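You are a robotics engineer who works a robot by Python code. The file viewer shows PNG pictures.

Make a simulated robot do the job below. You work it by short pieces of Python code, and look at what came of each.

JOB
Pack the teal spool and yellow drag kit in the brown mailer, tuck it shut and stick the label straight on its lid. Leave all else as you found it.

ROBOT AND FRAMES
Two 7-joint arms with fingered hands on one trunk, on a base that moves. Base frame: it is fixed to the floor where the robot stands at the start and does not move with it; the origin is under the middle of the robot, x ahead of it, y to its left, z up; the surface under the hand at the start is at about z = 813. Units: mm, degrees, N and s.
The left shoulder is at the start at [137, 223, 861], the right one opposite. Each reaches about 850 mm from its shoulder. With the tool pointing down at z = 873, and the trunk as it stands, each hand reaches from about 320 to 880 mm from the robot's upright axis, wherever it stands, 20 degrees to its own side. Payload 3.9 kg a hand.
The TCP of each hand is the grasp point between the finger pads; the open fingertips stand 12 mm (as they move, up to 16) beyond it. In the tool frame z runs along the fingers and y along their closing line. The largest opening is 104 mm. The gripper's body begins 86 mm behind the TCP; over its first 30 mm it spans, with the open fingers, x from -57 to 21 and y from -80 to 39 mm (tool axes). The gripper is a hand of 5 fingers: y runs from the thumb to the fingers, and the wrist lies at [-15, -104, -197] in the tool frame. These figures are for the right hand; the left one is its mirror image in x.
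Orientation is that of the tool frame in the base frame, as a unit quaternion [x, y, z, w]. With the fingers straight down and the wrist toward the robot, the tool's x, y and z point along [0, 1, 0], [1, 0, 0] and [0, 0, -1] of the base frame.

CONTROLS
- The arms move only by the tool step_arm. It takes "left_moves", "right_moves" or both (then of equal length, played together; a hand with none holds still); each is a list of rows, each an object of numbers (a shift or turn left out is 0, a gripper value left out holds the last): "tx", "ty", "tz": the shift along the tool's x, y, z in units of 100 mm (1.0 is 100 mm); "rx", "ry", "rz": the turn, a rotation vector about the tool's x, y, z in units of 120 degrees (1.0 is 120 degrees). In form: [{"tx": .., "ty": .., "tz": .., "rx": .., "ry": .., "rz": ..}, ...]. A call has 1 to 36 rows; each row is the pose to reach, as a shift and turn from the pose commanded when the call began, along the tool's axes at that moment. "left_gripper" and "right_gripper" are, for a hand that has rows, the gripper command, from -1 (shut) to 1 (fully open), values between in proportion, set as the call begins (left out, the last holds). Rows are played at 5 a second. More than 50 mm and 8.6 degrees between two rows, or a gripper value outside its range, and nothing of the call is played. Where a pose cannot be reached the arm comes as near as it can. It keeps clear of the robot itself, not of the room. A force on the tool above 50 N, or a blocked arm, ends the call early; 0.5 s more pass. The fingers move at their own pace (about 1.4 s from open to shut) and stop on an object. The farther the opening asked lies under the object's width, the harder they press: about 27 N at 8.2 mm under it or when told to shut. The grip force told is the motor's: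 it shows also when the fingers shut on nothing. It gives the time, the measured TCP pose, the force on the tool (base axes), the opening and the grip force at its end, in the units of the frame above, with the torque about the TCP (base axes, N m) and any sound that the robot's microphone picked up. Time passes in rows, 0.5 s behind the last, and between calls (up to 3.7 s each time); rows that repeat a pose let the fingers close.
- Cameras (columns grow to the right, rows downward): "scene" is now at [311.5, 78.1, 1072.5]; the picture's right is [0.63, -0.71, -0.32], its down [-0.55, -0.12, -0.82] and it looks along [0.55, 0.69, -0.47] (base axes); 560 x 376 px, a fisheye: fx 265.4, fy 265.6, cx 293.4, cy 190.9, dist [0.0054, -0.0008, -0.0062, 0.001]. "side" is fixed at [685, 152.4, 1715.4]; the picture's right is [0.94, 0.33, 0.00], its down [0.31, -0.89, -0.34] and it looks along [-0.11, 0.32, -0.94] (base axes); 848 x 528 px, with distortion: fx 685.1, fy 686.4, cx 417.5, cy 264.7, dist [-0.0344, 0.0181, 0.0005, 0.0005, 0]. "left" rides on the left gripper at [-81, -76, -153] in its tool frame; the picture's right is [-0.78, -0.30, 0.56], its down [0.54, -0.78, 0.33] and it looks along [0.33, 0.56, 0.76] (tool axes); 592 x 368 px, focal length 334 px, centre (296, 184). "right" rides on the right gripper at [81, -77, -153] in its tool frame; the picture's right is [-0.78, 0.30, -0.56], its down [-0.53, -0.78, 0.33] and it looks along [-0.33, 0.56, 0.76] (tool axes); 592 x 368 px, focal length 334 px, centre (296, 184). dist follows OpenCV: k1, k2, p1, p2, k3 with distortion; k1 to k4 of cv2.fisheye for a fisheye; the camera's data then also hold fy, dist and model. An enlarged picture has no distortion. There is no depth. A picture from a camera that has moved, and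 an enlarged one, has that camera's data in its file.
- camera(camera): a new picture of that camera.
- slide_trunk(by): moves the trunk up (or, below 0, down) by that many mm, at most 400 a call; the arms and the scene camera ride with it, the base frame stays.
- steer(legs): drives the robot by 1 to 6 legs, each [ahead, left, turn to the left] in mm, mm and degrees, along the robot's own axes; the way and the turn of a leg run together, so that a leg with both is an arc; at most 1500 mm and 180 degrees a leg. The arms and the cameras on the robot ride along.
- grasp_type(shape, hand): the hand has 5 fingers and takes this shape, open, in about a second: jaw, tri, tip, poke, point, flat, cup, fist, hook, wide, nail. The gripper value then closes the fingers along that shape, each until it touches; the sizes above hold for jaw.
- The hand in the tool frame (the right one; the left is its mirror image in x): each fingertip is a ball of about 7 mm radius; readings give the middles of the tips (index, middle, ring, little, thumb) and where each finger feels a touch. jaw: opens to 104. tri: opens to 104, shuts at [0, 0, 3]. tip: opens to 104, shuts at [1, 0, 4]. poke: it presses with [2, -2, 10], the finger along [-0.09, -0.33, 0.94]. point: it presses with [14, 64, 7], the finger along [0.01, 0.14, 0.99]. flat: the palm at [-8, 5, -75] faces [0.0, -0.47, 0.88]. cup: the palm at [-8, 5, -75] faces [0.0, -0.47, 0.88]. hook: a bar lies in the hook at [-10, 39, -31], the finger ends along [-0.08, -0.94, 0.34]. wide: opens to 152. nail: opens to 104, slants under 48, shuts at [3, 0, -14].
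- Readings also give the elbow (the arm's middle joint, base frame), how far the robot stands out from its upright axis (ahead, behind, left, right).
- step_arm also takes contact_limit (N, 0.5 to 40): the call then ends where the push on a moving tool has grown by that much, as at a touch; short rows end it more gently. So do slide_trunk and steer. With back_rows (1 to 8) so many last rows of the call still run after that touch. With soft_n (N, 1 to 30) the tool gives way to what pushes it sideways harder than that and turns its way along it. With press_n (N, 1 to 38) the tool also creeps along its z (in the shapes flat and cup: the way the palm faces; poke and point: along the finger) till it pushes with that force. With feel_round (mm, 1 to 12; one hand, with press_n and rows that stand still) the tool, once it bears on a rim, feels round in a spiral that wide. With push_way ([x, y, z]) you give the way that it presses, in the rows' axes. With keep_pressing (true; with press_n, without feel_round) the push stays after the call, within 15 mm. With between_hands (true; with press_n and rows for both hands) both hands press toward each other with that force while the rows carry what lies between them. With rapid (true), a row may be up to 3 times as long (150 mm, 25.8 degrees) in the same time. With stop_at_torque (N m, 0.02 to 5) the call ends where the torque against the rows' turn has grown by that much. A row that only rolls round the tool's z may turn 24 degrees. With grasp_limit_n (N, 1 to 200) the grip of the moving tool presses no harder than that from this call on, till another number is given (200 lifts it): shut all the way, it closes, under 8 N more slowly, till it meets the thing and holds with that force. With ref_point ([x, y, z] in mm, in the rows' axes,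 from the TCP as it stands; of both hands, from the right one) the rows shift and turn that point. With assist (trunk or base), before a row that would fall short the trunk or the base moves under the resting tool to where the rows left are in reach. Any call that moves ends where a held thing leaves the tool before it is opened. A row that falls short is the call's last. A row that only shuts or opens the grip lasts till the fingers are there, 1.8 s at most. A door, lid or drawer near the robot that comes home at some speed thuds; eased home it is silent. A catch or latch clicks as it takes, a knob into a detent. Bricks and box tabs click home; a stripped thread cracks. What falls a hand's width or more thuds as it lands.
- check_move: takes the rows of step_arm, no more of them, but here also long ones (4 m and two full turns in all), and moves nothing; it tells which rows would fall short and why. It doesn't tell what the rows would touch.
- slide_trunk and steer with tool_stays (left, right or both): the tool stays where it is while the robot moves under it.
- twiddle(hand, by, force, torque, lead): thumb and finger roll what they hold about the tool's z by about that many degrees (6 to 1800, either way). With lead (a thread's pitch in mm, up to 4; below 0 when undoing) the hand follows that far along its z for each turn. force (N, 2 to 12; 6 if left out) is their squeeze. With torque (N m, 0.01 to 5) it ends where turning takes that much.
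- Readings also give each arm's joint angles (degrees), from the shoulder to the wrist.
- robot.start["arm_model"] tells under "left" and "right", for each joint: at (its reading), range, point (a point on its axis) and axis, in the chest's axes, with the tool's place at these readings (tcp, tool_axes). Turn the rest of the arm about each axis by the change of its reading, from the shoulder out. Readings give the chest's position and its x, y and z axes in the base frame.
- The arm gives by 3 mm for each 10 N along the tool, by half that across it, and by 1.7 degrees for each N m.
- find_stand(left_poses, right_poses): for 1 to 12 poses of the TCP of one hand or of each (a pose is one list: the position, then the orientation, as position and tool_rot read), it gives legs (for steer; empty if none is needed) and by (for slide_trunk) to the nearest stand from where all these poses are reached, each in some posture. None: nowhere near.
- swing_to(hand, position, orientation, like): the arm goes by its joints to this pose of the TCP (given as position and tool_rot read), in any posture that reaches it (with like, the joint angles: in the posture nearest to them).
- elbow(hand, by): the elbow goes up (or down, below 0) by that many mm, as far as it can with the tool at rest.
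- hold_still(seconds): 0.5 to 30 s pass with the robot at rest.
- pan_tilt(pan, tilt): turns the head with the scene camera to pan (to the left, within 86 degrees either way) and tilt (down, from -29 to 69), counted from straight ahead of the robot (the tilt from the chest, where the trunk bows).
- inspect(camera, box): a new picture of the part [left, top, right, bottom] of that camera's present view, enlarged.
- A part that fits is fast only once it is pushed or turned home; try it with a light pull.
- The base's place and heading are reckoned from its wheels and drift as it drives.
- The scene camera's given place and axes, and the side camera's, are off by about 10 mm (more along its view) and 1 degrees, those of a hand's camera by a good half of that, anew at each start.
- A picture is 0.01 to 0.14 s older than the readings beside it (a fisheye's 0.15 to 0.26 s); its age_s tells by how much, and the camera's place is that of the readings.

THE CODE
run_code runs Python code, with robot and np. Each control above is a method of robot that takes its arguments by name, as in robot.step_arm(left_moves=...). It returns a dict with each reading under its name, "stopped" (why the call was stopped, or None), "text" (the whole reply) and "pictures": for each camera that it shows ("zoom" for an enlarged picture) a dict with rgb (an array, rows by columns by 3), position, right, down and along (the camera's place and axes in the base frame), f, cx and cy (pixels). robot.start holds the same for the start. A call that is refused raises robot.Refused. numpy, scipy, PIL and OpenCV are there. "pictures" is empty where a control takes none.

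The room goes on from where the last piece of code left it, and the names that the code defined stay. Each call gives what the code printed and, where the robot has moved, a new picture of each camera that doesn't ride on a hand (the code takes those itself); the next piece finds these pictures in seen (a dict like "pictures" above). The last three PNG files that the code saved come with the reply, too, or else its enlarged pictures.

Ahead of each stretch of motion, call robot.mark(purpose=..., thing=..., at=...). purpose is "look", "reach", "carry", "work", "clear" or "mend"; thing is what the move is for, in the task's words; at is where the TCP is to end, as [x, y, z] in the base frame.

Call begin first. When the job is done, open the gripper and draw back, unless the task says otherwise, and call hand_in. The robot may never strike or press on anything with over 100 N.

Request:
begin()

```text
The code runs in /workdir/runs/start0.
time: 0.0
left_position: [369.3, 474.4, 1039.5]
left_tool_rot: [0.706, 0.708, 0.0, 0.0]
left_force: [0.0, -0.2, -0.7]
left_torque: [-0.01, 0.0, -0.03]
left_finger_gap: 103.6
left_gripper_force: 0.0
left_shape: jaw
left_fingertips: [[-6.9, 57.7, 3.5], [10.8, 59.1, 4.4], [28.5, 59.3, -0.3], [43.4, 56.6, -19.5], [0.3, -59.2, 2.6]]
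left_joint angles: [59.2, 118.2, 17.6, 89.2, 118.4, -101.0, 7.7]
left_elbow: [68.4, 508.2, 1007.0]
right_position: [434.9, 43.9, 990.7]
right_tool_rot: [0.707, 0.708, 0.0, -0.001]
right_force: [-0.2, -0.3, 0.5]
right_torque: [-0.03, 0.0, 0.0]
right_finger_gap: 103.5
right_gripper_force: 0.1
right_shape: jaw
right_fingertips: [[5.8, 57.4, 3.3], [-10.7, 59.3, 4.0], [-28.7, 58.9, -1.3], [-43.3, 56.8, -19.3], [0.3, -58.4, 1.6]]
right_joint angles: [156.6, 7.8, -66.2, 95.6, -84.7, 113.7, -90.6]
right_elbow: [385.7, -249.5, 1075.5]
trunk travel left (down, up): [-25.0, 366.0]
robot x, y, heading: [5.2, 0.2, 0.1]
stands out: [511.0, 462.0, 580.0, 311.0]
chest position: [103.9, 1.9, 878.6]
chest axes: [[0.8901, -0.001, -0.4558], [0.0, 1.0, -0.0022], [0.4558, 0.0019, 0.8901]]
head pan, tilt: [44.7, 9.5]
at 0 s; pictures: scene, side
```

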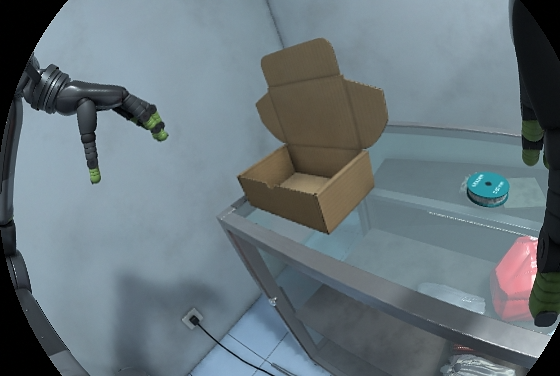

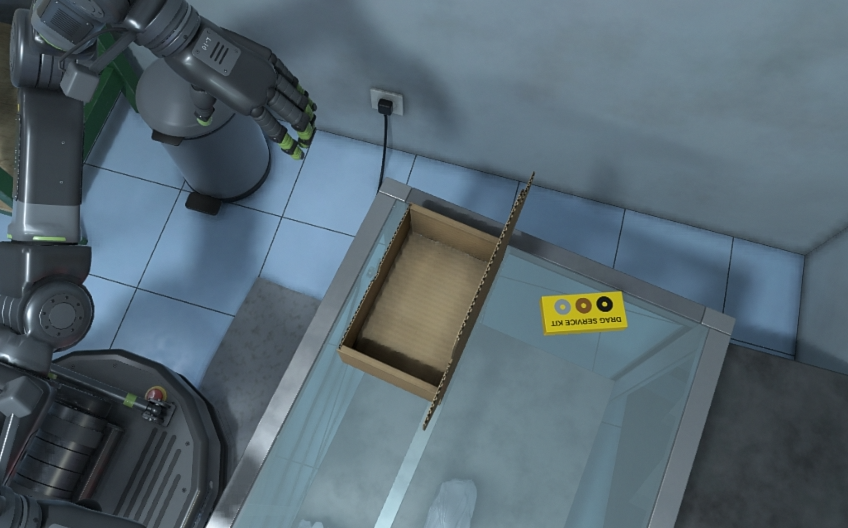

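```python
import json, os
from PIL import Image
s=robot.start
print({k:(v if k not in('pictures','text') else '...') for k,v in s.items()})
for k,p in s['pictures'].items():
    print(k,{a:(b if a!='rgb' else b.shape) for a,b in p.items()})
print(os.listdir('.'))
def save(p,name,scale=1):
    im=Image.fromarray(p['rgb'] if isinstance(p,dict) else p)
    if scale!=1: im=im.resize((int(im.width*scale),int(im.height*scale)),Image.LANCZOS)
    im.save(name)
r=robot.camera(camera='left'); PL0=r['pictures']['left']; save(PL0,'l.png',1.5)
r=robot.camera(camera='right'); PR0=r['pictures']['right']; save(PR0,'r.png',1.5)
save(s['pictures']['scene'],'sc.png',2)
print(r['text'])
```

```text
{'stopped': None, 'text': '...', 'time': 0.0, 'left_position': [369.3, 474.4, 1039.5], 'left_tool_rot': [0.706, 0.708, 0.0, 0.0], 'left_force': [0.0, -0.2, -0.7], 'left_torque': [-0.01, 0.0, -0.03], 'left_finger_gap': 103.6, 'left_gripper_force': 0.0, 'left_shape': 'jaw', 'left_fingertips': [[-6.9, 57.7, 3.5], [10.8, 59.1, 4.4], [28.5, 59.3, -0.3], [43.4, 56.6, -19.5], [0.3, -59.2, 2.6]], 'left_joint angles': [59.2, 118.2, 17.6, 89.2, 118.4, -101.0, 7.7], 'left_elbow': [68.4, 508.2, 1007.0], 'right_position': [434.9, 43.9, 990.7], 'right_tool_rot': [0.707, 0.708, 0.0, -0.001], 'right_force': [-0.2, -0.3, 0.5], 'right_torque': [-0.03, 0.0, 0.0], 'right_finger_gap': 103.5, 'right_gripper_force': 0.1, 'right_shape': 'jaw', 'right_fingertips': [[5.8, 57.4, 3.3], [-10.7, 59.3, 4.0], [-28.7, 58.9, -1.3], [-43.3, 56.8, -19.3], [0.3, -58.4, 1.6]], 'right_joint angles': [156.6, 7.8, -66.2, 95.6, -84.7, 113.7, -90.6], 'right_elbow': [385.7, -249.5, 1075.5], 'trunk travel left (down, up)': [-25.0, 366.0], 'robot x, y, heading': [5.2, 0.2, 0.1], 'stands out': [511.0, 462.0, 580.0, 311.0], 'chest position':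 [103.9, 1.9, 878.6], 'chest axes': [[0.8901, -0.001, -0.4558], [0.0, 1.0, -0.0022], [0.4558, 0.0019, 0.8901]], 'head pan, tilt': [44.7, 9.5], 'pictures': '...', 'arm_model': {'left': {'at': [59.18, 118.19, 17.6, 89.24, 118.42, -100.98, 7.69], 'range': [[-66.0, 170.0], [-23.0, 147.0], [-147.0, 147.0], [2.0, 144.0], [-164.0, 164.0], [-115.0, 115.0], [-172.0, 172.0]], 'point': [[37.6, 151.7, 0.2], [37.5, 221.2, 0.3], [-2.5, 307.7, 24.2], [-90.7, 506.7, 99.0], [-74.5, 511.5, 196.3], [-22.7, 484.3, 393.5], [26.9, 484.4, 369.5]], 'axis': [[0.001, -1.0, -0.0019], [0.5104, -0.0012, 0.86], [0.4071, -0.8805, -0.2428], [0.8764, 0.4515, -0.1679], [-0.2521, 0.1327, -0.9586], [-0.0561, -0.9909, -0.1225], [-0.9004, -0.0028, 0.435]], 'slides': [False, False, False, False, False, False, False], 'tcp': [160.5, 469.9, 265.8], 'tool_axes': [[-0.0022, 1.0, 0.0019], [0.8893, 0.001, 0.4573], [0.4573, 0.0027, -0.8893]]}, 'right': {'at': [156.61, 7.82, -66.16, 95.59, -84.72, 113.7, -90.55], 'range': [[-66.0, 170.0], [-23.0, 147.0], [-147.0, 147.0], [2.0, 144.0], [-164.0, 164.0], [-115.0, 115.0], [-172.0, 172.0]], 'point': [[37.9, -155.4, -0.4], [38.0, -224.9, -0.5], [76.4, -238.4, 88.9], [159.7, -251.8, 303.1], [132.0, -164.3, 339.7], [58.1, 23.7, 377.9], [107.6, 23.9, 353.9]], 'axis': [[0.001, -1.0, -0.0019], [0.9188, 0.0017, -0.3948], [0.3913, -0.1374, 0.91], [-0.8617, -0.4019, 0.3098], [-0.3597, 0.9144, 0.1857], [-0.4357, 0.0113, -0.9], [0.9001, 0.003, -0.4357]], 'slides': [False, False, False, False, False, False, False], 'tcp': [241.0, 39.4, 250.1], 'tool_axes': [[-0.0019, 1.0, 0.0029], [0.8897, 0.0004, 0.4566], [0.4566, 0.0035, -0.8897]]}}}
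scene {'position': array([ 311.5,   78.1, 1072.5]), 'right': array([ 0.6255, -0.7121, -0.3187]), 'down': array([-0.5539, -0.1176, -0.8242]), 'along': array([ 0.5495,  0.6921, -0.468 ]), 'f': 265.4, 'cx': 293.4, 'cy': 190.9, 'fy': 265.6, 'dist': array([ 0.0054, -0.0008, -0.0062,  0.001 ]), 'model': 'fisheye', 'age_s': 0.219, 'rgb': (376, 560, 3)}
right {'position': array([ 356.8,  126.2, 1144.7]), 'right': array([ 0.2988, -0.7747,  0.5573]), 'down': array([-0.7768, -0.5366, -0.3295]), 'along': array([ 0.5544, -0.3345, -0.7621]), 'f': 334.0, 'cx': 296.0, 'cy': 184.0, 'age_s': 0.09, 'rgb': (368, 592, 3)}
left {'position': array([ 294.1,  394. , 1191.5]), 'right': array([-0.2956, -0.7772, -0.5555]), 'down': array([-0.7784,  0.533 , -0.3315]), 'along': array([ 0.5537,  0.3344, -0.7625]), 'f': 334.0, 'cx': 296.0, 'cy': 184.0, 'age_s': 0.076, 'rgb': (368, 592, 3)}
side {'position': array([ 685. ,  152.4, 1715.4]), 'right': array([0.9447, 0.328 , 0.    ]), 'down': array([ 0.3082, -0.8876, -0.3423]), 'along': array([-0.1123,  0.3234, -0.9396]), 'f': 685.1, 'cx': 417.5, 'cy': 264.7, 'fy': 686.4, 'dist': array([-0.0344,  0.0181,  0.0005,  0.0005,  0.    ]), 'model': 'radial', 'age_s': 0.098, 'rgb': (528, 848, 3)}
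['now.json', '.link', '.new', '.mark', '.shown', 'printed.txt', 'pics']
taken
at 0 s; pictures: l.png, r.png, sc.png
```

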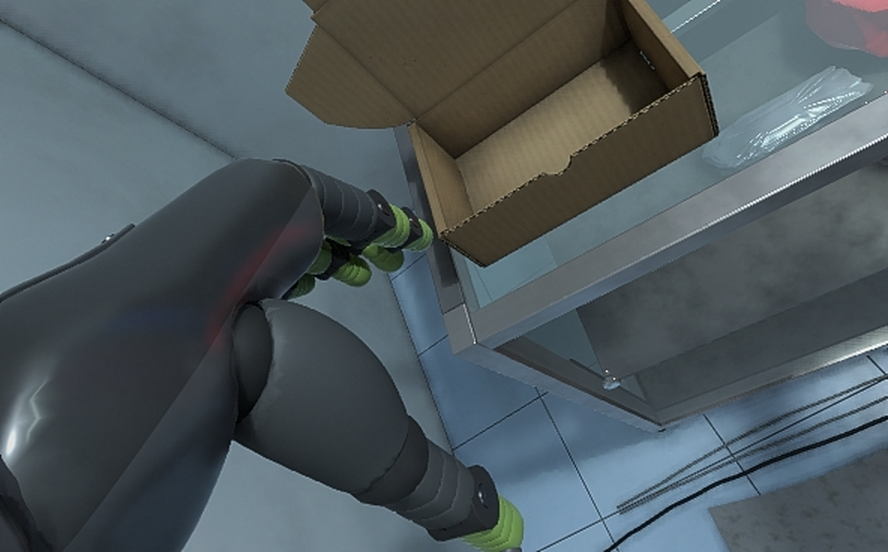

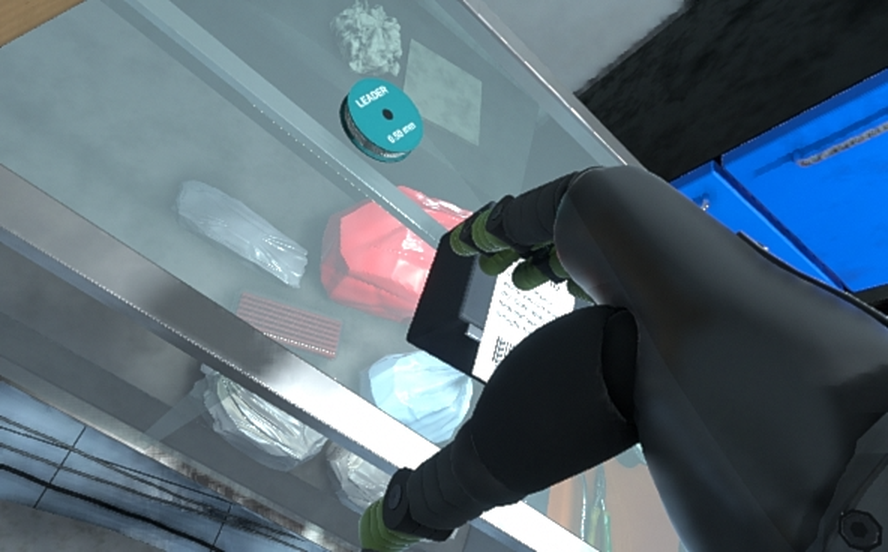

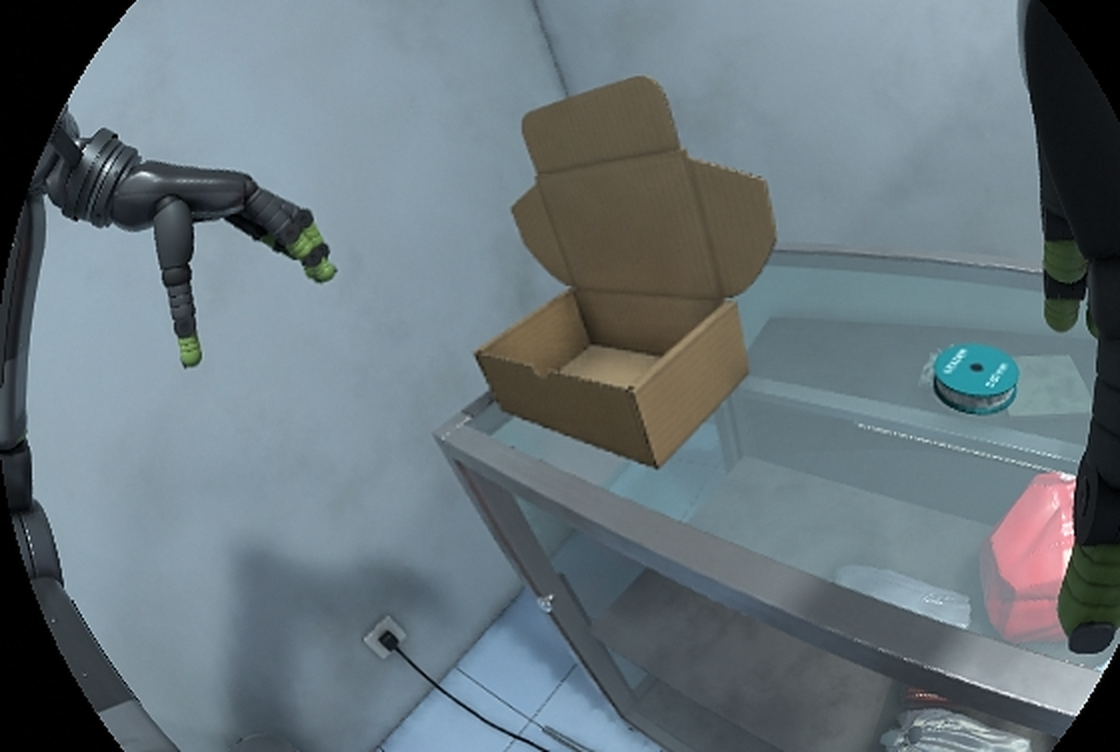

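```python
import cv2
def zoom(cam,box,name=None):
    r=robot.inspect(camera=cam,box=box)
    p=r['pictures']['zoom']
    if name: save(p,name)
    return p
Z1=zoom('side',[310,160,570,440],'z1.png')
Z2=zoom('scene',[220,25,400,245],'z2.png')
Z3=zoom('left',[180,0,500,200],'z3.png')
for z in (Z1,Z2,Z3): print({a:(b if a!='rgb' else b.shape) for a,b in z.items()})
```

```text
{'position': array([ 685. ,  152.4, 1715.4]), 'right': array([0.9447, 0.328 , 0.    ]), 'down': array([ 0.3082, -0.8876, -0.3423]), 'along': array([-0.1123,  0.3234, -0.9396]), 'f': 1287.8, 'cx': 381.4, 'cy': 196.8, 'age_s': 0.098, 'rgb': (527, 848, 3)}
{'position': array([ 311.5,   78.1, 1072.5]), 'right': array([ 0.6255, -0.7121, -0.3187]), 'down': array([-0.5539, -0.1176, -0.8242]), 'along': array([ 0.5495,  0.6921, -0.468 ]), 'f': 566.7, 'cx': 232.6, 'cy': 436.1, 'age_s': 0.219, 'rgb': (560, 560, 3)}
{'position': array([ 294.1,  394. , 1191.5]), 'right': array([-0.2956, -0.7772, -0.5555]), 'down': array([-0.7784,  0.533 , -0.3315]), 'along': array([ 0.5537,  0.3344, -0.7625]), 'f': 614.7, 'cx': 215.0, 'cy': 338.6, 'age_s': 0.076, 'rgb': (368, 592, 3)}
at 0 s; pictures: z1.png, z2.png, z3.png
```

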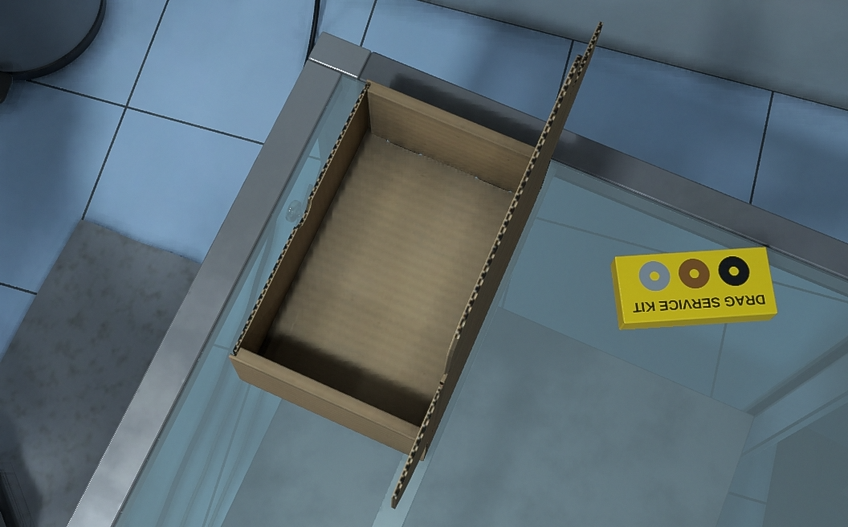

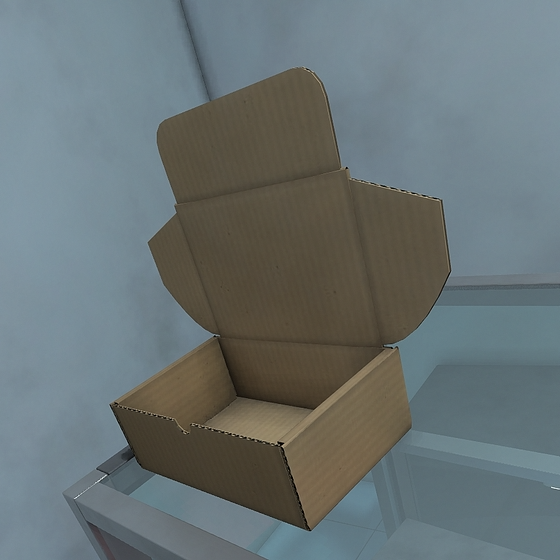

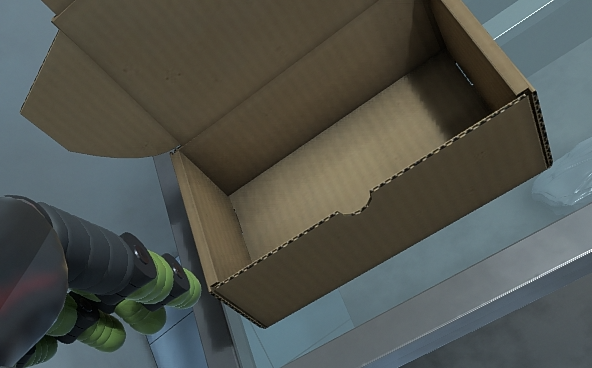

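```python
Z4=zoom('right',[250,120,430,290],'z1.png')
Z5=zoom('right',[190,20,340,130],'z2.png')
Z6=zoom('side',[510,260,670,360],'z3.png')
for z in (Z4,Z5,Z6): print({a:(b if a!='rgb' else b.shape) for a,b in z.items()})
```

```text
{'position': array([ 356.8,  126.2, 1144.7]), 'right': array([ 0.2988, -0.7747,  0.5573]), 'down': array([-0.7768, -0.5366, -0.3295]), 'along': array([ 0.5544, -0.3345, -0.7621]), 'f': 723.1, 'cx': 200.8, 'cy': 138.5, 'age_s': 0.09, 'rgb': (368, 592, 3)}
{'position': array([ 356.8,  126.2, 1144.7]), 'right': array([ 0.2988, -0.7747,  0.5573]), 'down': array([-0.7768, -0.5366, -0.3295]), 'along': array([ 0.5544, -0.3345, -0.7621]), 'f': 1117.5, 'cx': 399.7, 'cy': 548.7, 'age_s': 0.09, 'rgb': (368, 592, 3)}
{'position': array([ 685. ,  152.4, 1715.4]), 'right': array([0.9447, 0.328 , 0.    ]), 'down': array([ 0.3082, -0.8876, -0.3423]), 'along': array([-0.1123,  0.3234, -0.9396]), 'f': 3602.4, 'cx': -486.1, 'cy': 24.7, 'age_s': 0.098, 'rgb': (527, 848, 3)}
at 0 s; pictures: z1.png, z2.png, z3.png
```

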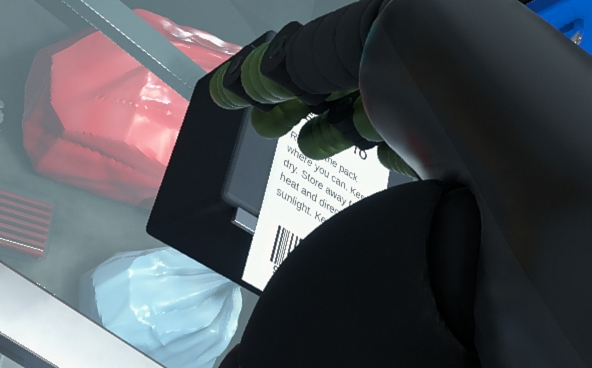

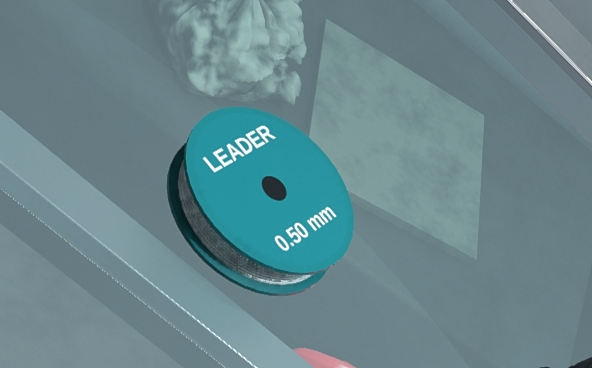

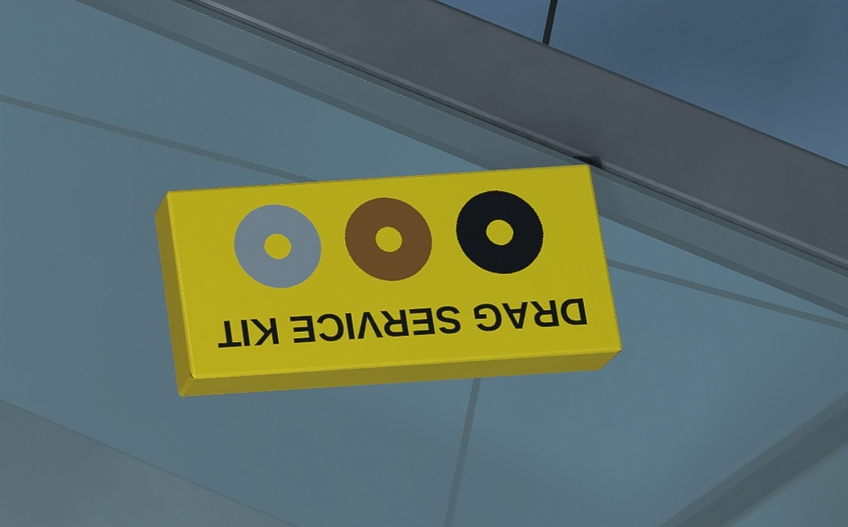

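```python
from scipy.spatial.transform import Rotation as Rot
from scipy.optimize import least_squares
np.set_printoptions(precision=1,suppress=True,linewidth=150)
def ray(p,u,v):
    fx=p['f']; fy=p.get('fy',fx)
    x=(u-p['cx'])/fx; y=(v-p['cy'])/fy
    m=p.get('model')
    if m=='fisheye':
        k=p['dist']; td=np.hypot(x,y); t=td
        for _ in range(20):
            t=td/(1+k[0]*t**2+k[1]*t**4+k[2]*t**6+k[3]*t**8)
        d=np.array([np.sin(t)*x/max(td,1e-9),np.sin(t)*y/max(td,1e-9),np.cos(t)])
    elif m=='radial':
        q=cv2.undistortPoints(np.array([[[u,v]]],float),np.array([[fx,0,p['cx']],[0,fy,p['cy']],[0,0,1]]),np.array(p['dist']))[0,0]
        d=np.array([q[0],q[1],1])
    else: d=np.array([x,y,1])
    w=d[0]*np.array(p['right'])+d[1]*np.array(p['down'])+d[2]*np.array(p['along'])
    return np.array(p['position'],float),w/np.linalg.norm(w)
def proj(p,X):
    X=np.array(X,float)-p['position']
    c=np.array([X@p['right'],X@p['down'],X@p['along']])
    fx=p['f']; fy=p.get('fy',fx); m=p.get('model')
    if m=='fisheye':
        r=np.hypot(c[0],c[1]); t=np.arctan2(r,c[2]); k=p['dist']
        td=t*(1+k[0]*t**2+k[1]*t**4+k[2]*t**6+k[3]*t**8)
        x,y=td*c[0]/max(r,1e-9),td*c[1]/max(r,1e-9)
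    else:
        x,y=c[0]/c[2],c[1]/c[2]
        if m=='radial':
            k1,k2,p1,p2,k3=p['dist']; r2=x*x+y*y; s=1+k1*r2+k2*r2*r2+k3*r2**3
            x,y=x*s+2*p1*x*y+p2*(r2+2*x*x), y*s+p1*(r2+2*y*y)+2*p2*x*y
    return np.array([fx*x+p['cx'],fy*y+p['cy']])
def onz(p,u,v,z):
    o,d=ray(p,u,v); return o+d*(z-o[2])/d[2]
def tri(*obs):
    A=np.zeros((3,3));b=np.zeros(3);rs=[]
    for p,u,v in obs:
        o,d=ray(p,u,v); M=np.eye(3)-np.outer(d,d); A+=M; b+=M@o; rs.append((o,M))
    X=np.linalg.solve(A,b)
    return X,np.array([np.linalg.norm(M@(X-o)) for o,M in rs])
print('front-left top',tri((Z1,368,83),(Z2,111,404),(Z3,211,287)))
print('front-right top',tri((Z1,231,356),(Z2,281,444),(Z3,535,91)))
print('front-right bot',tri((Z1,240,380),(Z2,308,530),(Z3,552,165)))
print('front-left bot',tri((Z2,141,468),(Z3,265,328)))
print('back-right top',tri((Z1,421,435),(Z2,398,347)))
print('back-right bot',tri((Z1,424,459),(Z2,411,428)))
print('back-left top',tri((Z2,217,336),(Z3,175,151)))
print('left wing tip',tri((Z1,601,23),(Z2,148,243),(Z3,21,112)))
print('right wing tip',tri((Z1,394,505),(Z2,442,200)))
print('lid left corner',tri((Z2,175,205),(Z3,53,22)))
print('inner bl',tri((Z2,237,397),(Z3,229,195)))
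print('notch',tri((Z1,304,216),(Z2,186,433),(Z3,355,215)))
for uv in [(168,191),(590,165),(621,351),(191,378)]:
    print('kit',onz(Z6,*uv,835),onz(Z6,*uv,830))
for uv in [(156,214),(181,396),(600,371)]:
    print('kit bot',onz(Z6,*uv,813))
SC0=robot.start['pictures']['scene']; SD0=robot.start['pictures']['side']
print('spool',tri((Z5,274,188),(SC0,488.3,183.7)))
for uv in [(322,31),(310,60),(371,51),(361,79),(69,526),(110,526),(848,166),(848,202)]:
    print('frame',uv,onz(Z1,*uv,813))
for uv in [(383,178),(735,318),(681,527)]:
    print('frame',uv,onz(SD0,*uv,813))
```

```text
front-left top (array([546.7, 515.7, 890.5]), array([3.1, 5.1, 2.5]))
front-right top (array([527.6, 301.6, 890.3]), array([2.9, 3.5, 1. ]))
front-right bot (array([526.6, 301.6, 818.8]), array([3.6, 4.3, 1.3]))
front-left bot (array([541.6, 514.9, 821.2]), array([2.7, 2.7]))
back-right top (array([663. , 292.9, 887.5]), array([0.8, 0.8]))
back-right bot (array([666.6, 294. , 811.3]), array([4.5, 4.5]))
back-left top (array([676.4, 499.9, 893.5]), array([2.5, 2.5]))
left wing tip (array([687.8, 558.1, 992.9]), array([3.5, 5.8, 3. ]))
right wing tip (array([662.1, 238.3, 988.4]), array([5., 5.]))
lid left corner (array([ 676.9,  493.1, 1023.8]), array([2.5, 2.5]))
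inner bl (array([669.9, 494.5, 826.7]), array([3.7, 3.7]))
notch (array([537.8, 412.5, 877.2]), array([2.5, 2.7, 1.7]))
kit [752.7 467.5 835. ] [753.1 469.3 830. ]
kit [853.1 509.8 835. ] [854.  511.8 830. ]
kit [871.8 464.3 835. ] [872.9 466.  830. ]
kit [771.4 422.  835. ] [771.9 423.5 830. ]
kit bot [753.1 468.3 813. ]
kit bot [772.4 423.3 813. ]
kit bot [872.6 465.1 813. ]
spool (array([699. ,  95. , 824.6]), array([2.1, 2.1]))
frame (322, 31) [487.9 578.2 813. ]
frame (310, 60) [487.8 551.5 813. ]
frame (371, 51) [529.9 574.4 813. ]
frame (361, 79) [530.6 549.2 813. ]
frame (69, 526) [454.2 167.3 813. ]
frame (110, 526) [480.6 176.5 813. ]
frame (848, 166) [900.7 601.4 813. ]
frame (848, 202) [906.8 573.1 813. ]
frame (383, 178) [484.8 574.3 813. ]
frame (735, 318) [1013.9  532.5  813. ]
frame (681, 527) [998.7 244.  813. ]
at 0 s; pictures: none, as the robot has not moved
```

```python
for uv in [(320,130),(520,181),(805,255)]:
    print('wall',uv,onz(SD0,*uv,0))
for uv in [(270,165),(255,195),(222,203),(205,214),(187,207)]:
    print('bin',uv,onz(SD0,*uv,0))
for uv in [(180,60),(215,100),(180,138),(135,100)]:
    print('bin top',uv,onz(SD0,*uv,400),onz(SD0,*uv,300))
for uv in [(228,480),(222,425),(190,385),(130,355),(75,350)]:
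    print('base',uv,onz(SD0,*uv,150),onz(SD0,*uv,250))
Za=zoom('side',[0,0,424,264],'z1.png')
Zb=zoom('side',[0,264,424,528],'z2.png')
save(SD0,'z3.png',1.6)
```

```text
wall (320, 130) [  79.8 1039.8    0. ]
wall (520, 181) [ 668.9 1071.3    0. ]
wall (805, 255) [1459.8 1112.8    0. ]
bin (270, 165) [-11.3 888.7   0. ]
bin (255, 195) [-13.4 789.    0. ]
bin (222, 203) [-90.2 736.8   0. ]
bin (205, 214) [-120.6  691.1    0. ]
bin (187, 207) [-177.  694.    0.]
bin top (180, 60) [-155.8  900.   400. ] [-219.7  956.8  300. ]
bin top (215, 100) [-32.4 827.9 400. ] [-87.  879.2 300. ]
bin top (180, 138) [-64.1 713.7 400. ] [-121.   756.4  300. ]
bin top (135, 100) [-204.7  769.3  400. ] [-272.3  816.1  300. ]
base (228, 480) [269.6  81.1 150. ] [296.2  85.6 250. ]
base (222, 425) [207.8 185.  150. ] [238.3 182.9 250. ]
base (190, 385) [100.5 242.8 150. ] [137.9 237.  250. ]
base (130, 355) [-63.  259.6 150. ] [-15.2 252.7 250. ]
base (75, 350) [-191.5  227.1  150. ] [-135.5  222.3  250. ]
at 0 s; pictures: z1.png, z2.png, z3.png
```

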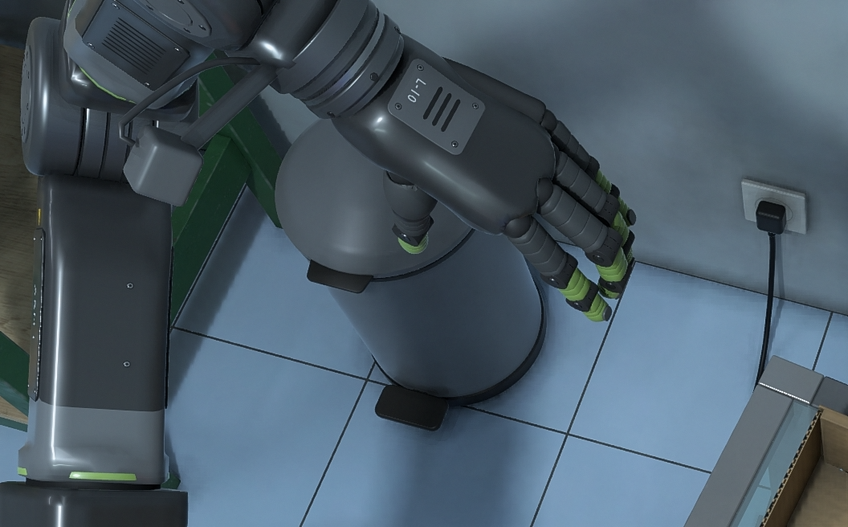

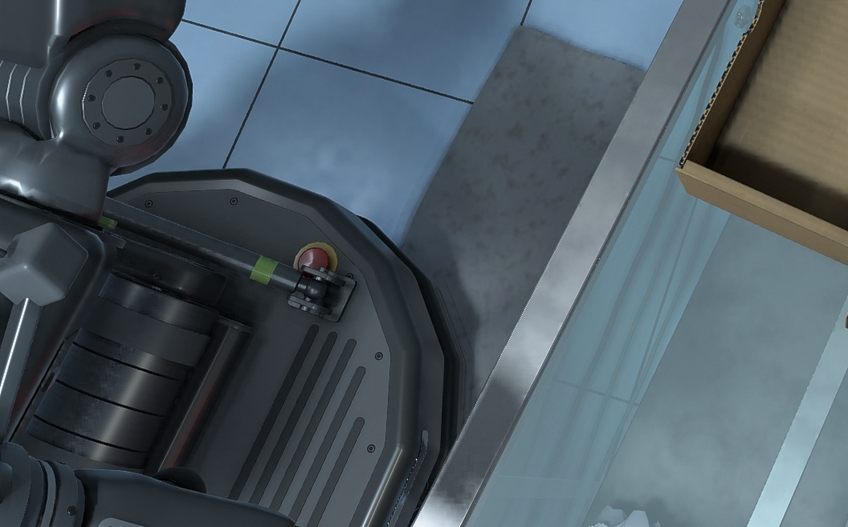

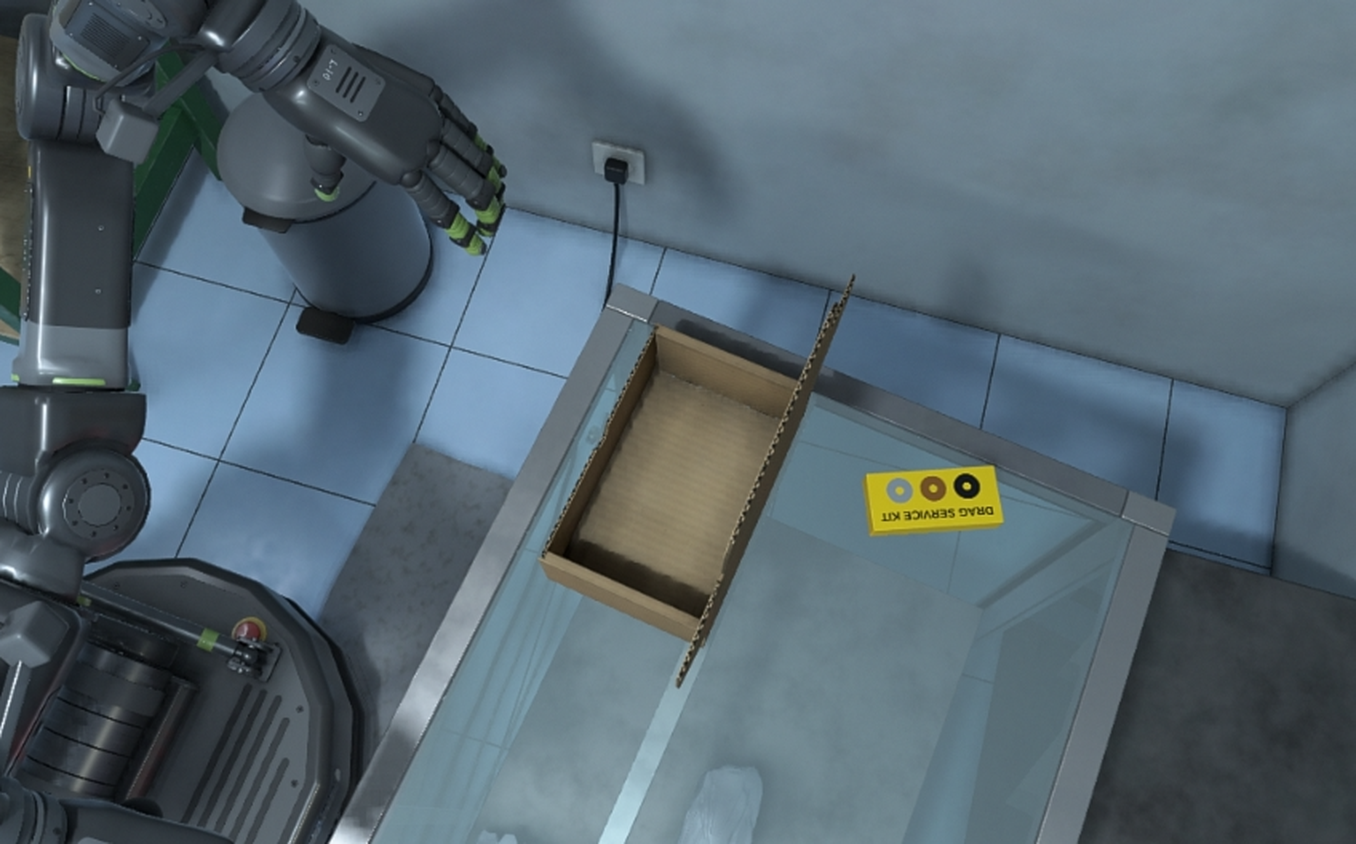

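```python
Za=zoom('side',[0,0,200,250],'z1.png')
Zb=zoom('side',[0,100,140,260],'z2.png')
for uv in [(87,163),(122,92),(137,112),(12,225),(0,168),(14,178),(0,215),(88,235)]:
    print(uv,[onz(SD0,*uv,z) for z in (0,200,400,700)])
print('holder corner',onz(Z4,147,230,813),onz(Z4,197,82,813),onz(Z4,241,285,813))
import inspect as ins
print([m for m in dir(robot) if not m.startswith('_')])
```

```text
(87, 163) [array([-508.4,  725. ,    0. ]), array([-369.3,  658.2,  200. ]), array([-230.1,  591.4,  400. ]), array([-21.4, 491.3, 700. ])]
(122, 92) [array([-525.1,  969.1,   -0. ]), array([-384. ,  873.9,  200. ]), array([-242.9,  778.7,  400. ]), array([-31.3, 635.9, 700. ])]
(137, 112) [array([-450.5,  922. ,    0. ]), array([-318.1,  832.2,  200. ]), array([-185.7,  742.5,  400. ]), array([ 12.9, 607.9, 700. ])]
(12, 225) [array([-613. ,  486.6,    0. ]), array([-461.6,  447.6,  200. ]), array([-310.3,  408.7,  400. ]), array([-83.3, 350.2, 700. ])]
(0, 168) [array([-738.1,  629.6,   -0. ]), array([-572.2,  574. ,  200. ]), array([-406.3,  518.3,  400. ]), array([-157.4,  434.9,  700. ])]
(14, 178) [array([-683.2,  614.9,    0. ]), array([-523.6,  561. ,  200. ]), array([-364.1,  507.1,  400. ]), array([-124.9,  426.2,  700. ])]
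(0, 215) [array([-660.7,  502. ,    0. ]), array([-503.8,  461.2,  200. ]), array([-346.9,  420.5,  400. ]), array([-111.6,  359.3,  700. ])]
(88, 235) [array([-398. ,  529.4,    0. ]), array([-271.7,  485.4,  200. ]), array([-145.5,  441.5,  400. ]), array([ 43.9, 375.5, 700. ])]
holder corner [527.1  -9.1 813. ] [632.1  -3.2 813. ] [528.8 -76.  813. ]
['Refused', 'start']
at 0 s; pictures: z1.png, z2.png
```

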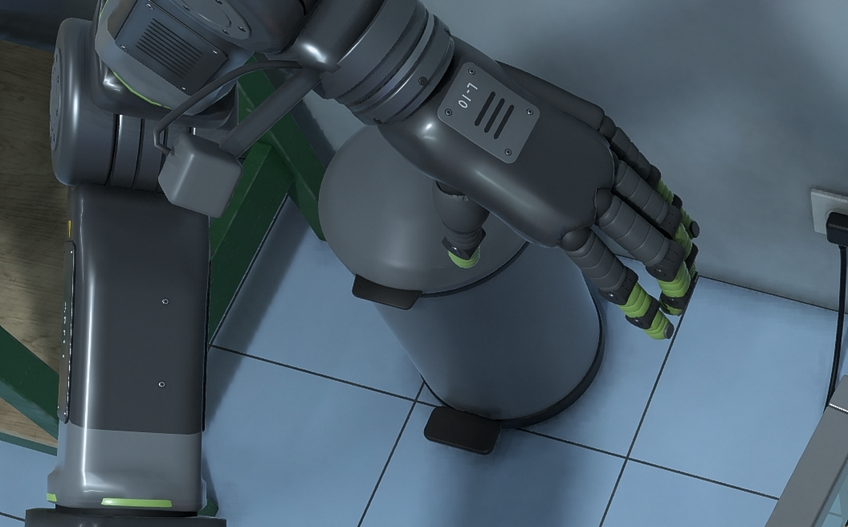

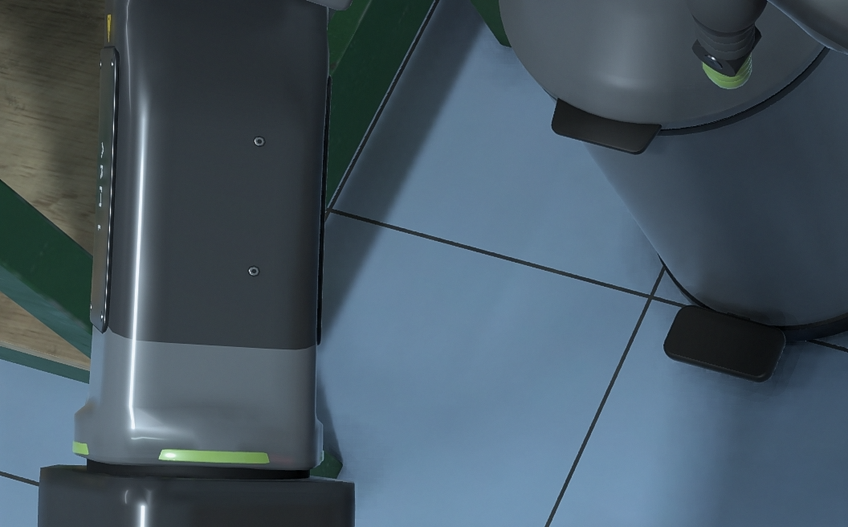

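```python
def Rq(q): return Rot.from_quat(q).as_matrix()
def tips(r,h):
    return np.array(r[h+'_position'])+np.array(r[h+'_fingertips'])@Rq(r[h+'_tool_rot']).T
from PIL import ImageDraw
def overlay(p,pts,name,col=(255,0,0),lines=(),scale=1,labels=None):
    im=Image.fromarray(p['rgb'])
    if scale!=1: im=im.resize((int(im.width*scale),int(im.height*scale)),Image.LANCZOS)
    d=ImageDraw.Draw(im)
    for i,X in enumerate(pts):
        u,v=(proj(p,X)+0.5)*scale-0.5
        d.line([u-4,v,u+4,v],fill=col); d.line([u,v-4,u,v+4],fill=col)
        d.text((u+4,v+2),str(labels[i] if labels else i),fill=col)
    for L in lines:
        P=[]
        for a,b in zip(L[:-1],L[1:]):
            for t in np.linspace(0,1,6): P.append(tuple((proj(p,np.array(a)*(1-t)+np.array(b)*t)+0.5)*scale-0.5))
        d.line(P,fill=(0,255,255))
    im.save(name)
R0=robot.start
Zs0=zoom('side',[180,70,340,170]); overlay(Zs0,tips(R0,'left'),'z1.png')
Zc0=zoom('scene',[75,90,185,200]); overlay(Zc0,tips(R0,'left'),'z2.png')
Zl0=zoom('left',[170,110,400,368]); overlay(Zl0,tips(R0,'left'),'z3.png')
for z in (Zs0,Zc0,Zl0): print([proj(z,X) for X in tips(R0,'left')])
```

```text
[array([598.4, 431.5]), array([636.4, 367.4]), array([664.7, 289.1]), array([665.6, 180.3]), array([117.6, 249.1])]
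[array([466.9, 293. ]), array([458.3, 295. ]), array([441.2, 287.3]), array([402.8, 254. ]), array([170.4, 424.9])]
[array([289.4,  77.8]), array([261.1,  97.2]), array([227.1, 113.6]), array([175.3, 122.2]), array([369.3, 359. ])]
at 0 s; pictures: z1.png, z2.png, z3.png
```

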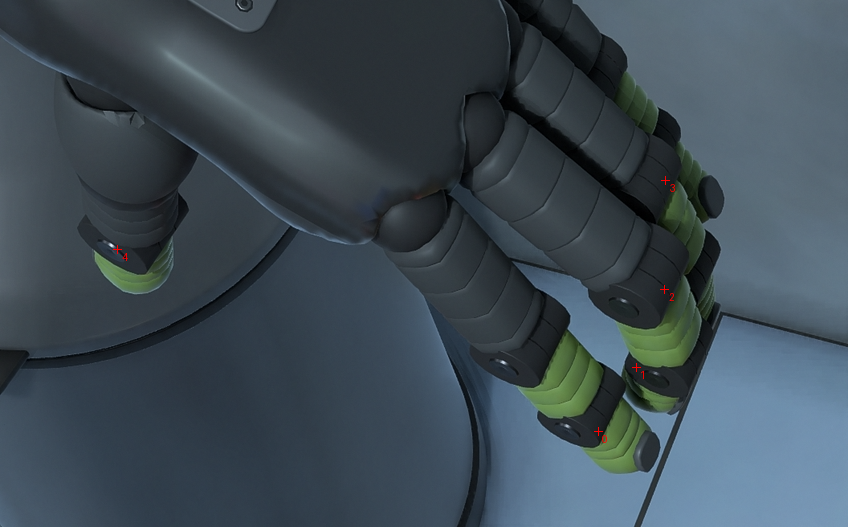

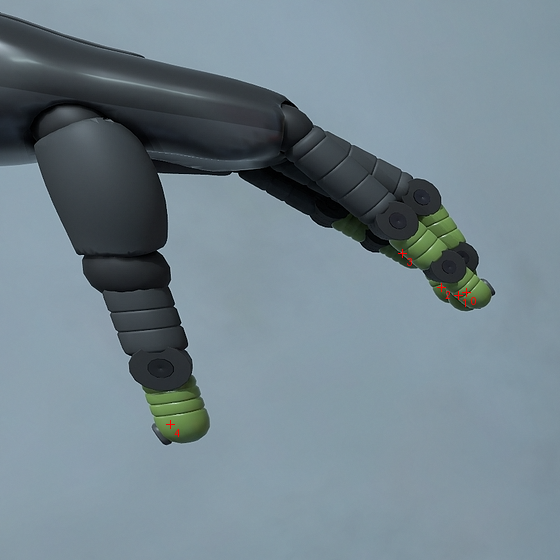

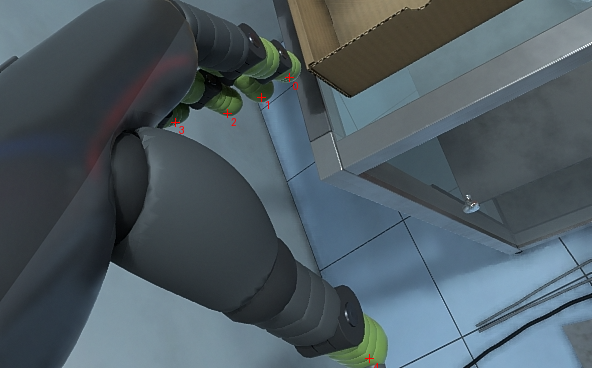

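```python
Zc1=zoom('scene',[250,30,395,150],'z1.png')
Zc2=zoom('scene',[230,120,385,240],'z2.png')
Zl1=zoom('left',[180,0,340,100]); Zl2=zoom('left',[260,110,380,190]); Zl3=zoom('left',[390,0,500,110])
save(np.vstack([Zl1['rgb'],Zl2['rgb'],Zl3['rgb']]),'z3.png')
```

```text
at 0 s; pictures: z1.png, z2.png, z3.png
```

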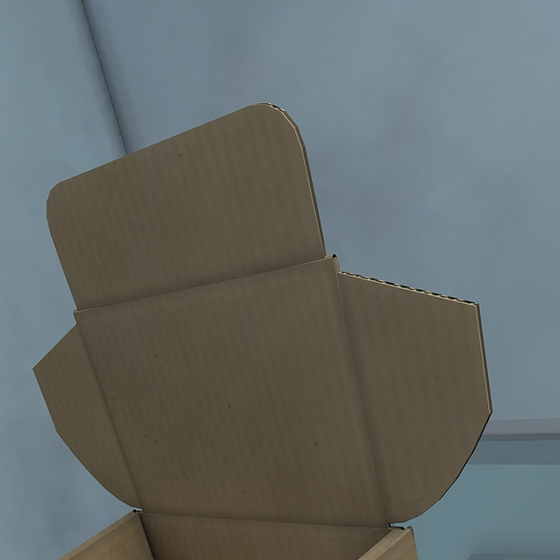

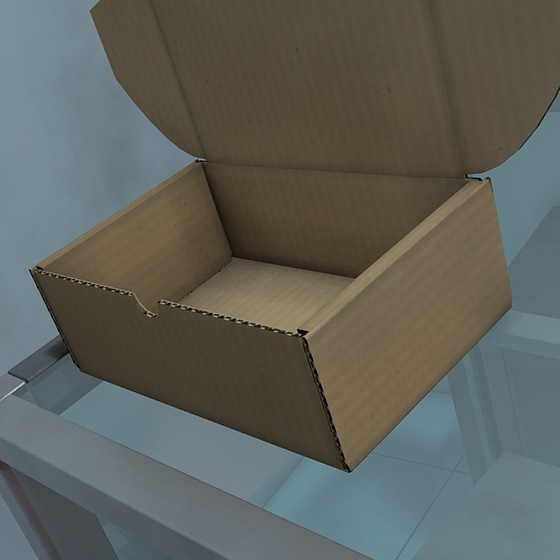

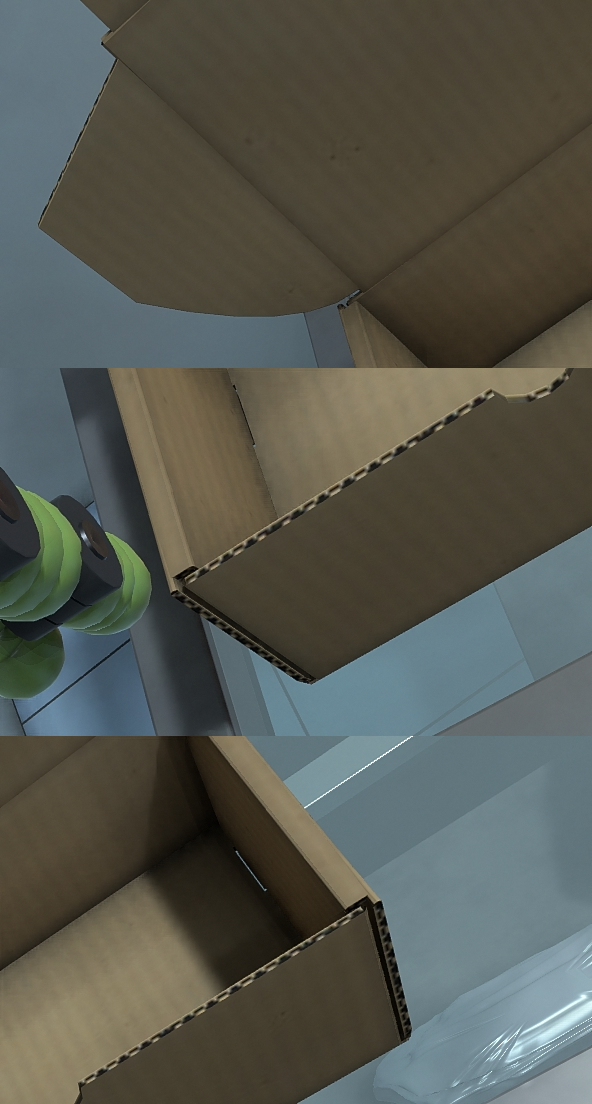

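```python
def show(r,keys=None):
    print(r['text'] if keys is None else {k:r.get(k) for k in keys})
robot.mark(purpose='reach',thing='brown mailer',at=[435,44,1250])
r=robot.slide_trunk(by=260); show(r); RL=r
```

```text
time: 3.8
left_position: [369.3, 475.1, 1297.7]
left_tool_rot: [0.707, 0.707, 0.001, 0.003]
left_force: [0.5, 0.1, 0.4]
left_torque: [-0.01, 0.04, 0.01]
left_finger_gap: 103.6
left_gripper_force: 0.0
left_shape: jaw
left_fingertips: [[-6.9, 57.7, 3.5], [10.8, 59.1, 4.4], [28.5, 59.3, -0.3], [43.4, 56.6, -19.5], [0.3, -59.2, 2.6]]
left_joint angles: [12.9, 118.4, 22.4, 86.4, 115.7, -84.6, 7.2]
left_elbow: [10.6, 505.7, 1329.3]
right_position: [434.0, 46.5, 1249.7]
right_tool_rot: [0.706, 0.708, 0.001, 0.001]
right_force: [0.0, 0.5, -0.4]
right_torque: [-0.02, -0.02, -0.02]
right_finger_gap: 103.5
right_gripper_force: 0.1
right_shape: jaw
right_fingertips: [[5.8, 57.4, 3.3], [-10.7, 59.3, 4.0], [-28.7, 58.9, -1.3], [-43.3, 56.8, -19.3], [0.3, -58.4, 1.6]]
right_joint angles: [126.1, 9.6, -78.4, 87.1, -94.2, 100.7, -103.3]
right_elbow: [293.2, -258.4, 1349.9]
trunk travel left (down, up): [-285.0, 106.0]
robot x, y, heading: [5.2, 0.2, 0.1]
stands out: [511.0, 377.0, 580.0, 320.0]
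chest position: [-15.8, 2.1, 1168.5]
chest axes: [[0.999, -0.0001, -0.0448], [0.0, 1.0, -0.0022], [0.0448, 0.0022, 0.999]]
head pan, tilt: [44.6, 9.5]
at 4 s; pictures: scene, side
```

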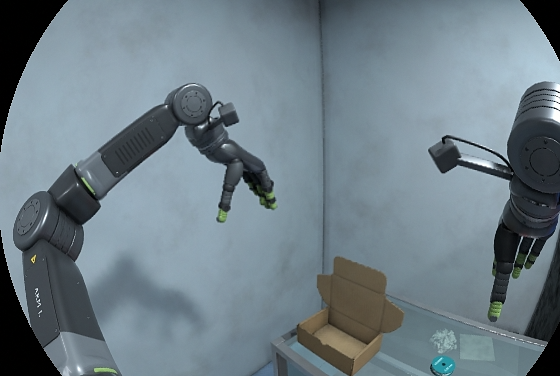

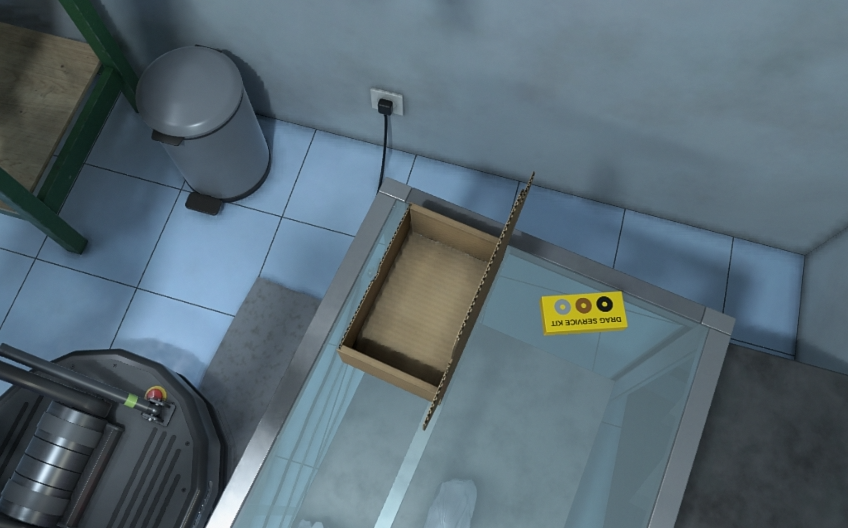

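```python
AM=robot.start['arm_model']
def fk_chest(h,q):
    m=AM[h]; R=np.eye(3); t=np.zeros(3); P=[]
    for i in range(7):
        p=np.array(m['point'][i]); a=np.array(m['axis'][i]); a=a/np.linalg.norm(a)
        P.append(R@p+t)
        Ri=Rot.from_rotvec(a*np.radians(q[i]-m['at'][i])).as_matrix()
        t=R@(p-Ri@p)+t; R=R@Ri
    T=np.array(m['tool_axes']).T; U,_,V=np.linalg.svd(T); T=U@V
    return R@np.array(m['tcp'])+t, R@T, np.array(P)
def chest_of(r): 
    C=np.array(r['chest axes']).T; U,_,V=np.linalg.svd(C)
    return np.array(r['chest position']),U@V
def fk(h,q,ch):
    p,R,P=fk_chest(h,q); c,C=ch
    return C@p+c,C@R,P@C.T+c
for h in('left','right'):
    p,R,P=fk(h,RL[h+'_joint angles'],chest_of(RL)); print(p,RL[h+'_position'],P, RL[h+'_elbow'])
def ik(h,p,R,ch,q0,w=0.02,extra=None):
    rg=np.array(AM[h]['range']); lo=rg[:,0]+3; hi=rg[:,1]-3
    q0=np.clip(np.array(q0,float),lo+.1,hi-.1)
    def f(q):
        pp,RR,P=fk(h,q,ch)
        e=[pp-p,np.degrees(Rot.from_matrix(RR@R.T).as_rotvec())*3,w*(q-q0)]
        if extra: e.append(extra(P))
        return np.concatenate(e)
    s=least_squares(f,q0,bounds=(lo,hi),max_nfev=80)
    return s.x,np.linalg.norm(s.fun[:6])
def Rz(a): return Rot.from_euler('z',a,degrees=True).as_matrix()
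def Rx(a): return Rot.from_euler('x',a,degrees=True).as_matrix()
def Ry(a): return Rot.from_euler('y',a,degrees=True).as_matrix()
RD=np.array([[0,1,0],[1,0,0],[0,0,-1]],float).T
def chest_at(bx,by,hd,r=None):
    r=r or RL
    c,C=chest_of(r); x,y,h0=r['robot x, y, heading']
    Q=Rz(hd-h0); return Q@(c-[x,y,0])+[bx,by,0],Q@C
rng=np.random.default_rng(0)
def iks(h,p,R,ch,n=12):
    rg=np.array(AM[h]['range']); out=[]
    for i in range(n):
        q0=rg[:,0]+(rg[:,1]-rg[:,0])*rng.uniform(.15,.85,7)
        q,e=ik(h,np.array(p,float),R,ch,q0,w=0.005)
        if e<2: out.append(q)
    return out
for h in ('left',):
    # max shoulder-wrist
    for e in (5,15,30,45):
        q=np.array(RL[h+'_joint angles']); q[3]=e
        p,R,P=fk(h,q,chest_of(RL)); print(e,np.linalg.norm(P[5]-P[1]))
    p,R,P=fk(h,RL[h+'_joint angles'],chest_of(RL)); print('j6 pt in tool',R.T@(P[5]-p),'j7',R.T@(P[6]-p))
for uv in [(228,490),(226,450),(214,412),(195,388),(170,368),(115,348),(85,350),(55,360)]:
    print('base',uv,onz(SD0,*uv,100),onz(SD0,*uv,200))
print('leg',onz(SD0,86,245,0),onz(SD0,76,254,0))
```

```text
[ 367.8  472.7 1301.1] [369.3, 475.1, 1297.7] [[  21.8  153.8 1166.7]
 [  21.7  223.3 1166.7]
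 [  13.1  309.7 1212.6]
 [  10.1  507.8 1329.8]
 [  88.7  513.5 1389.3]
 [ 261.8  487.9 1497.6]
 [ 295.2  487.8 1453.8]] [10.6, 505.7, 1329.3]
[ 432.9   42.3 1251.2] [434.0, 46.5, 1249.7] [[  22.  -153.3 1166.7]
 [  22.2 -222.8 1166.8]
 [ 102.8 -239.1 1220.5]
 [ 291.5 -257.8 1351. ]
 [ 314.1 -169.6 1389.3]
 [ 327.5   27.  1447.9]
 [ 360.9   27.2 1404.1]] [293.2, -258.4, 1349.9]
5 631.1072751079706
15 629.8146084672247
30 618.9156763560432
45 597.445104046106
j6 pt in tool [  15.  -104.5 -197.3] j7 [  15.   -71.4 -153.3]
base (228, 490) [265.3  59.1 100. ] [291.3  64.8 200. ]
base (226, 450) [224.8 137.6 100. ] [253.3 138.5 200. ]
base (214, 412) [162.4 207.  100. ] [194.8 203.6 200. ]
base (195, 388) [ 96.2 243.1 100. ] [132.6 237.5 200. ]
base (170, 368) [ 18.8 266.6 100. ] [ 60.1 259.5 200. ]
base (115, 348) [-129.4  266.3  100. ] [-79.  259.2 200. ]
base (85, 350) [-196.4  237.6  100. ] [-141.8  232.3  200. ]
base (55, 360) [-253.6  191.6  100. ] [-195.5  189.1  200. ]
leg [-388.9  501.5    0. ] [-402.1  469.3    0. ]
at 4 s; pictures: none, as the robot has not moved
```

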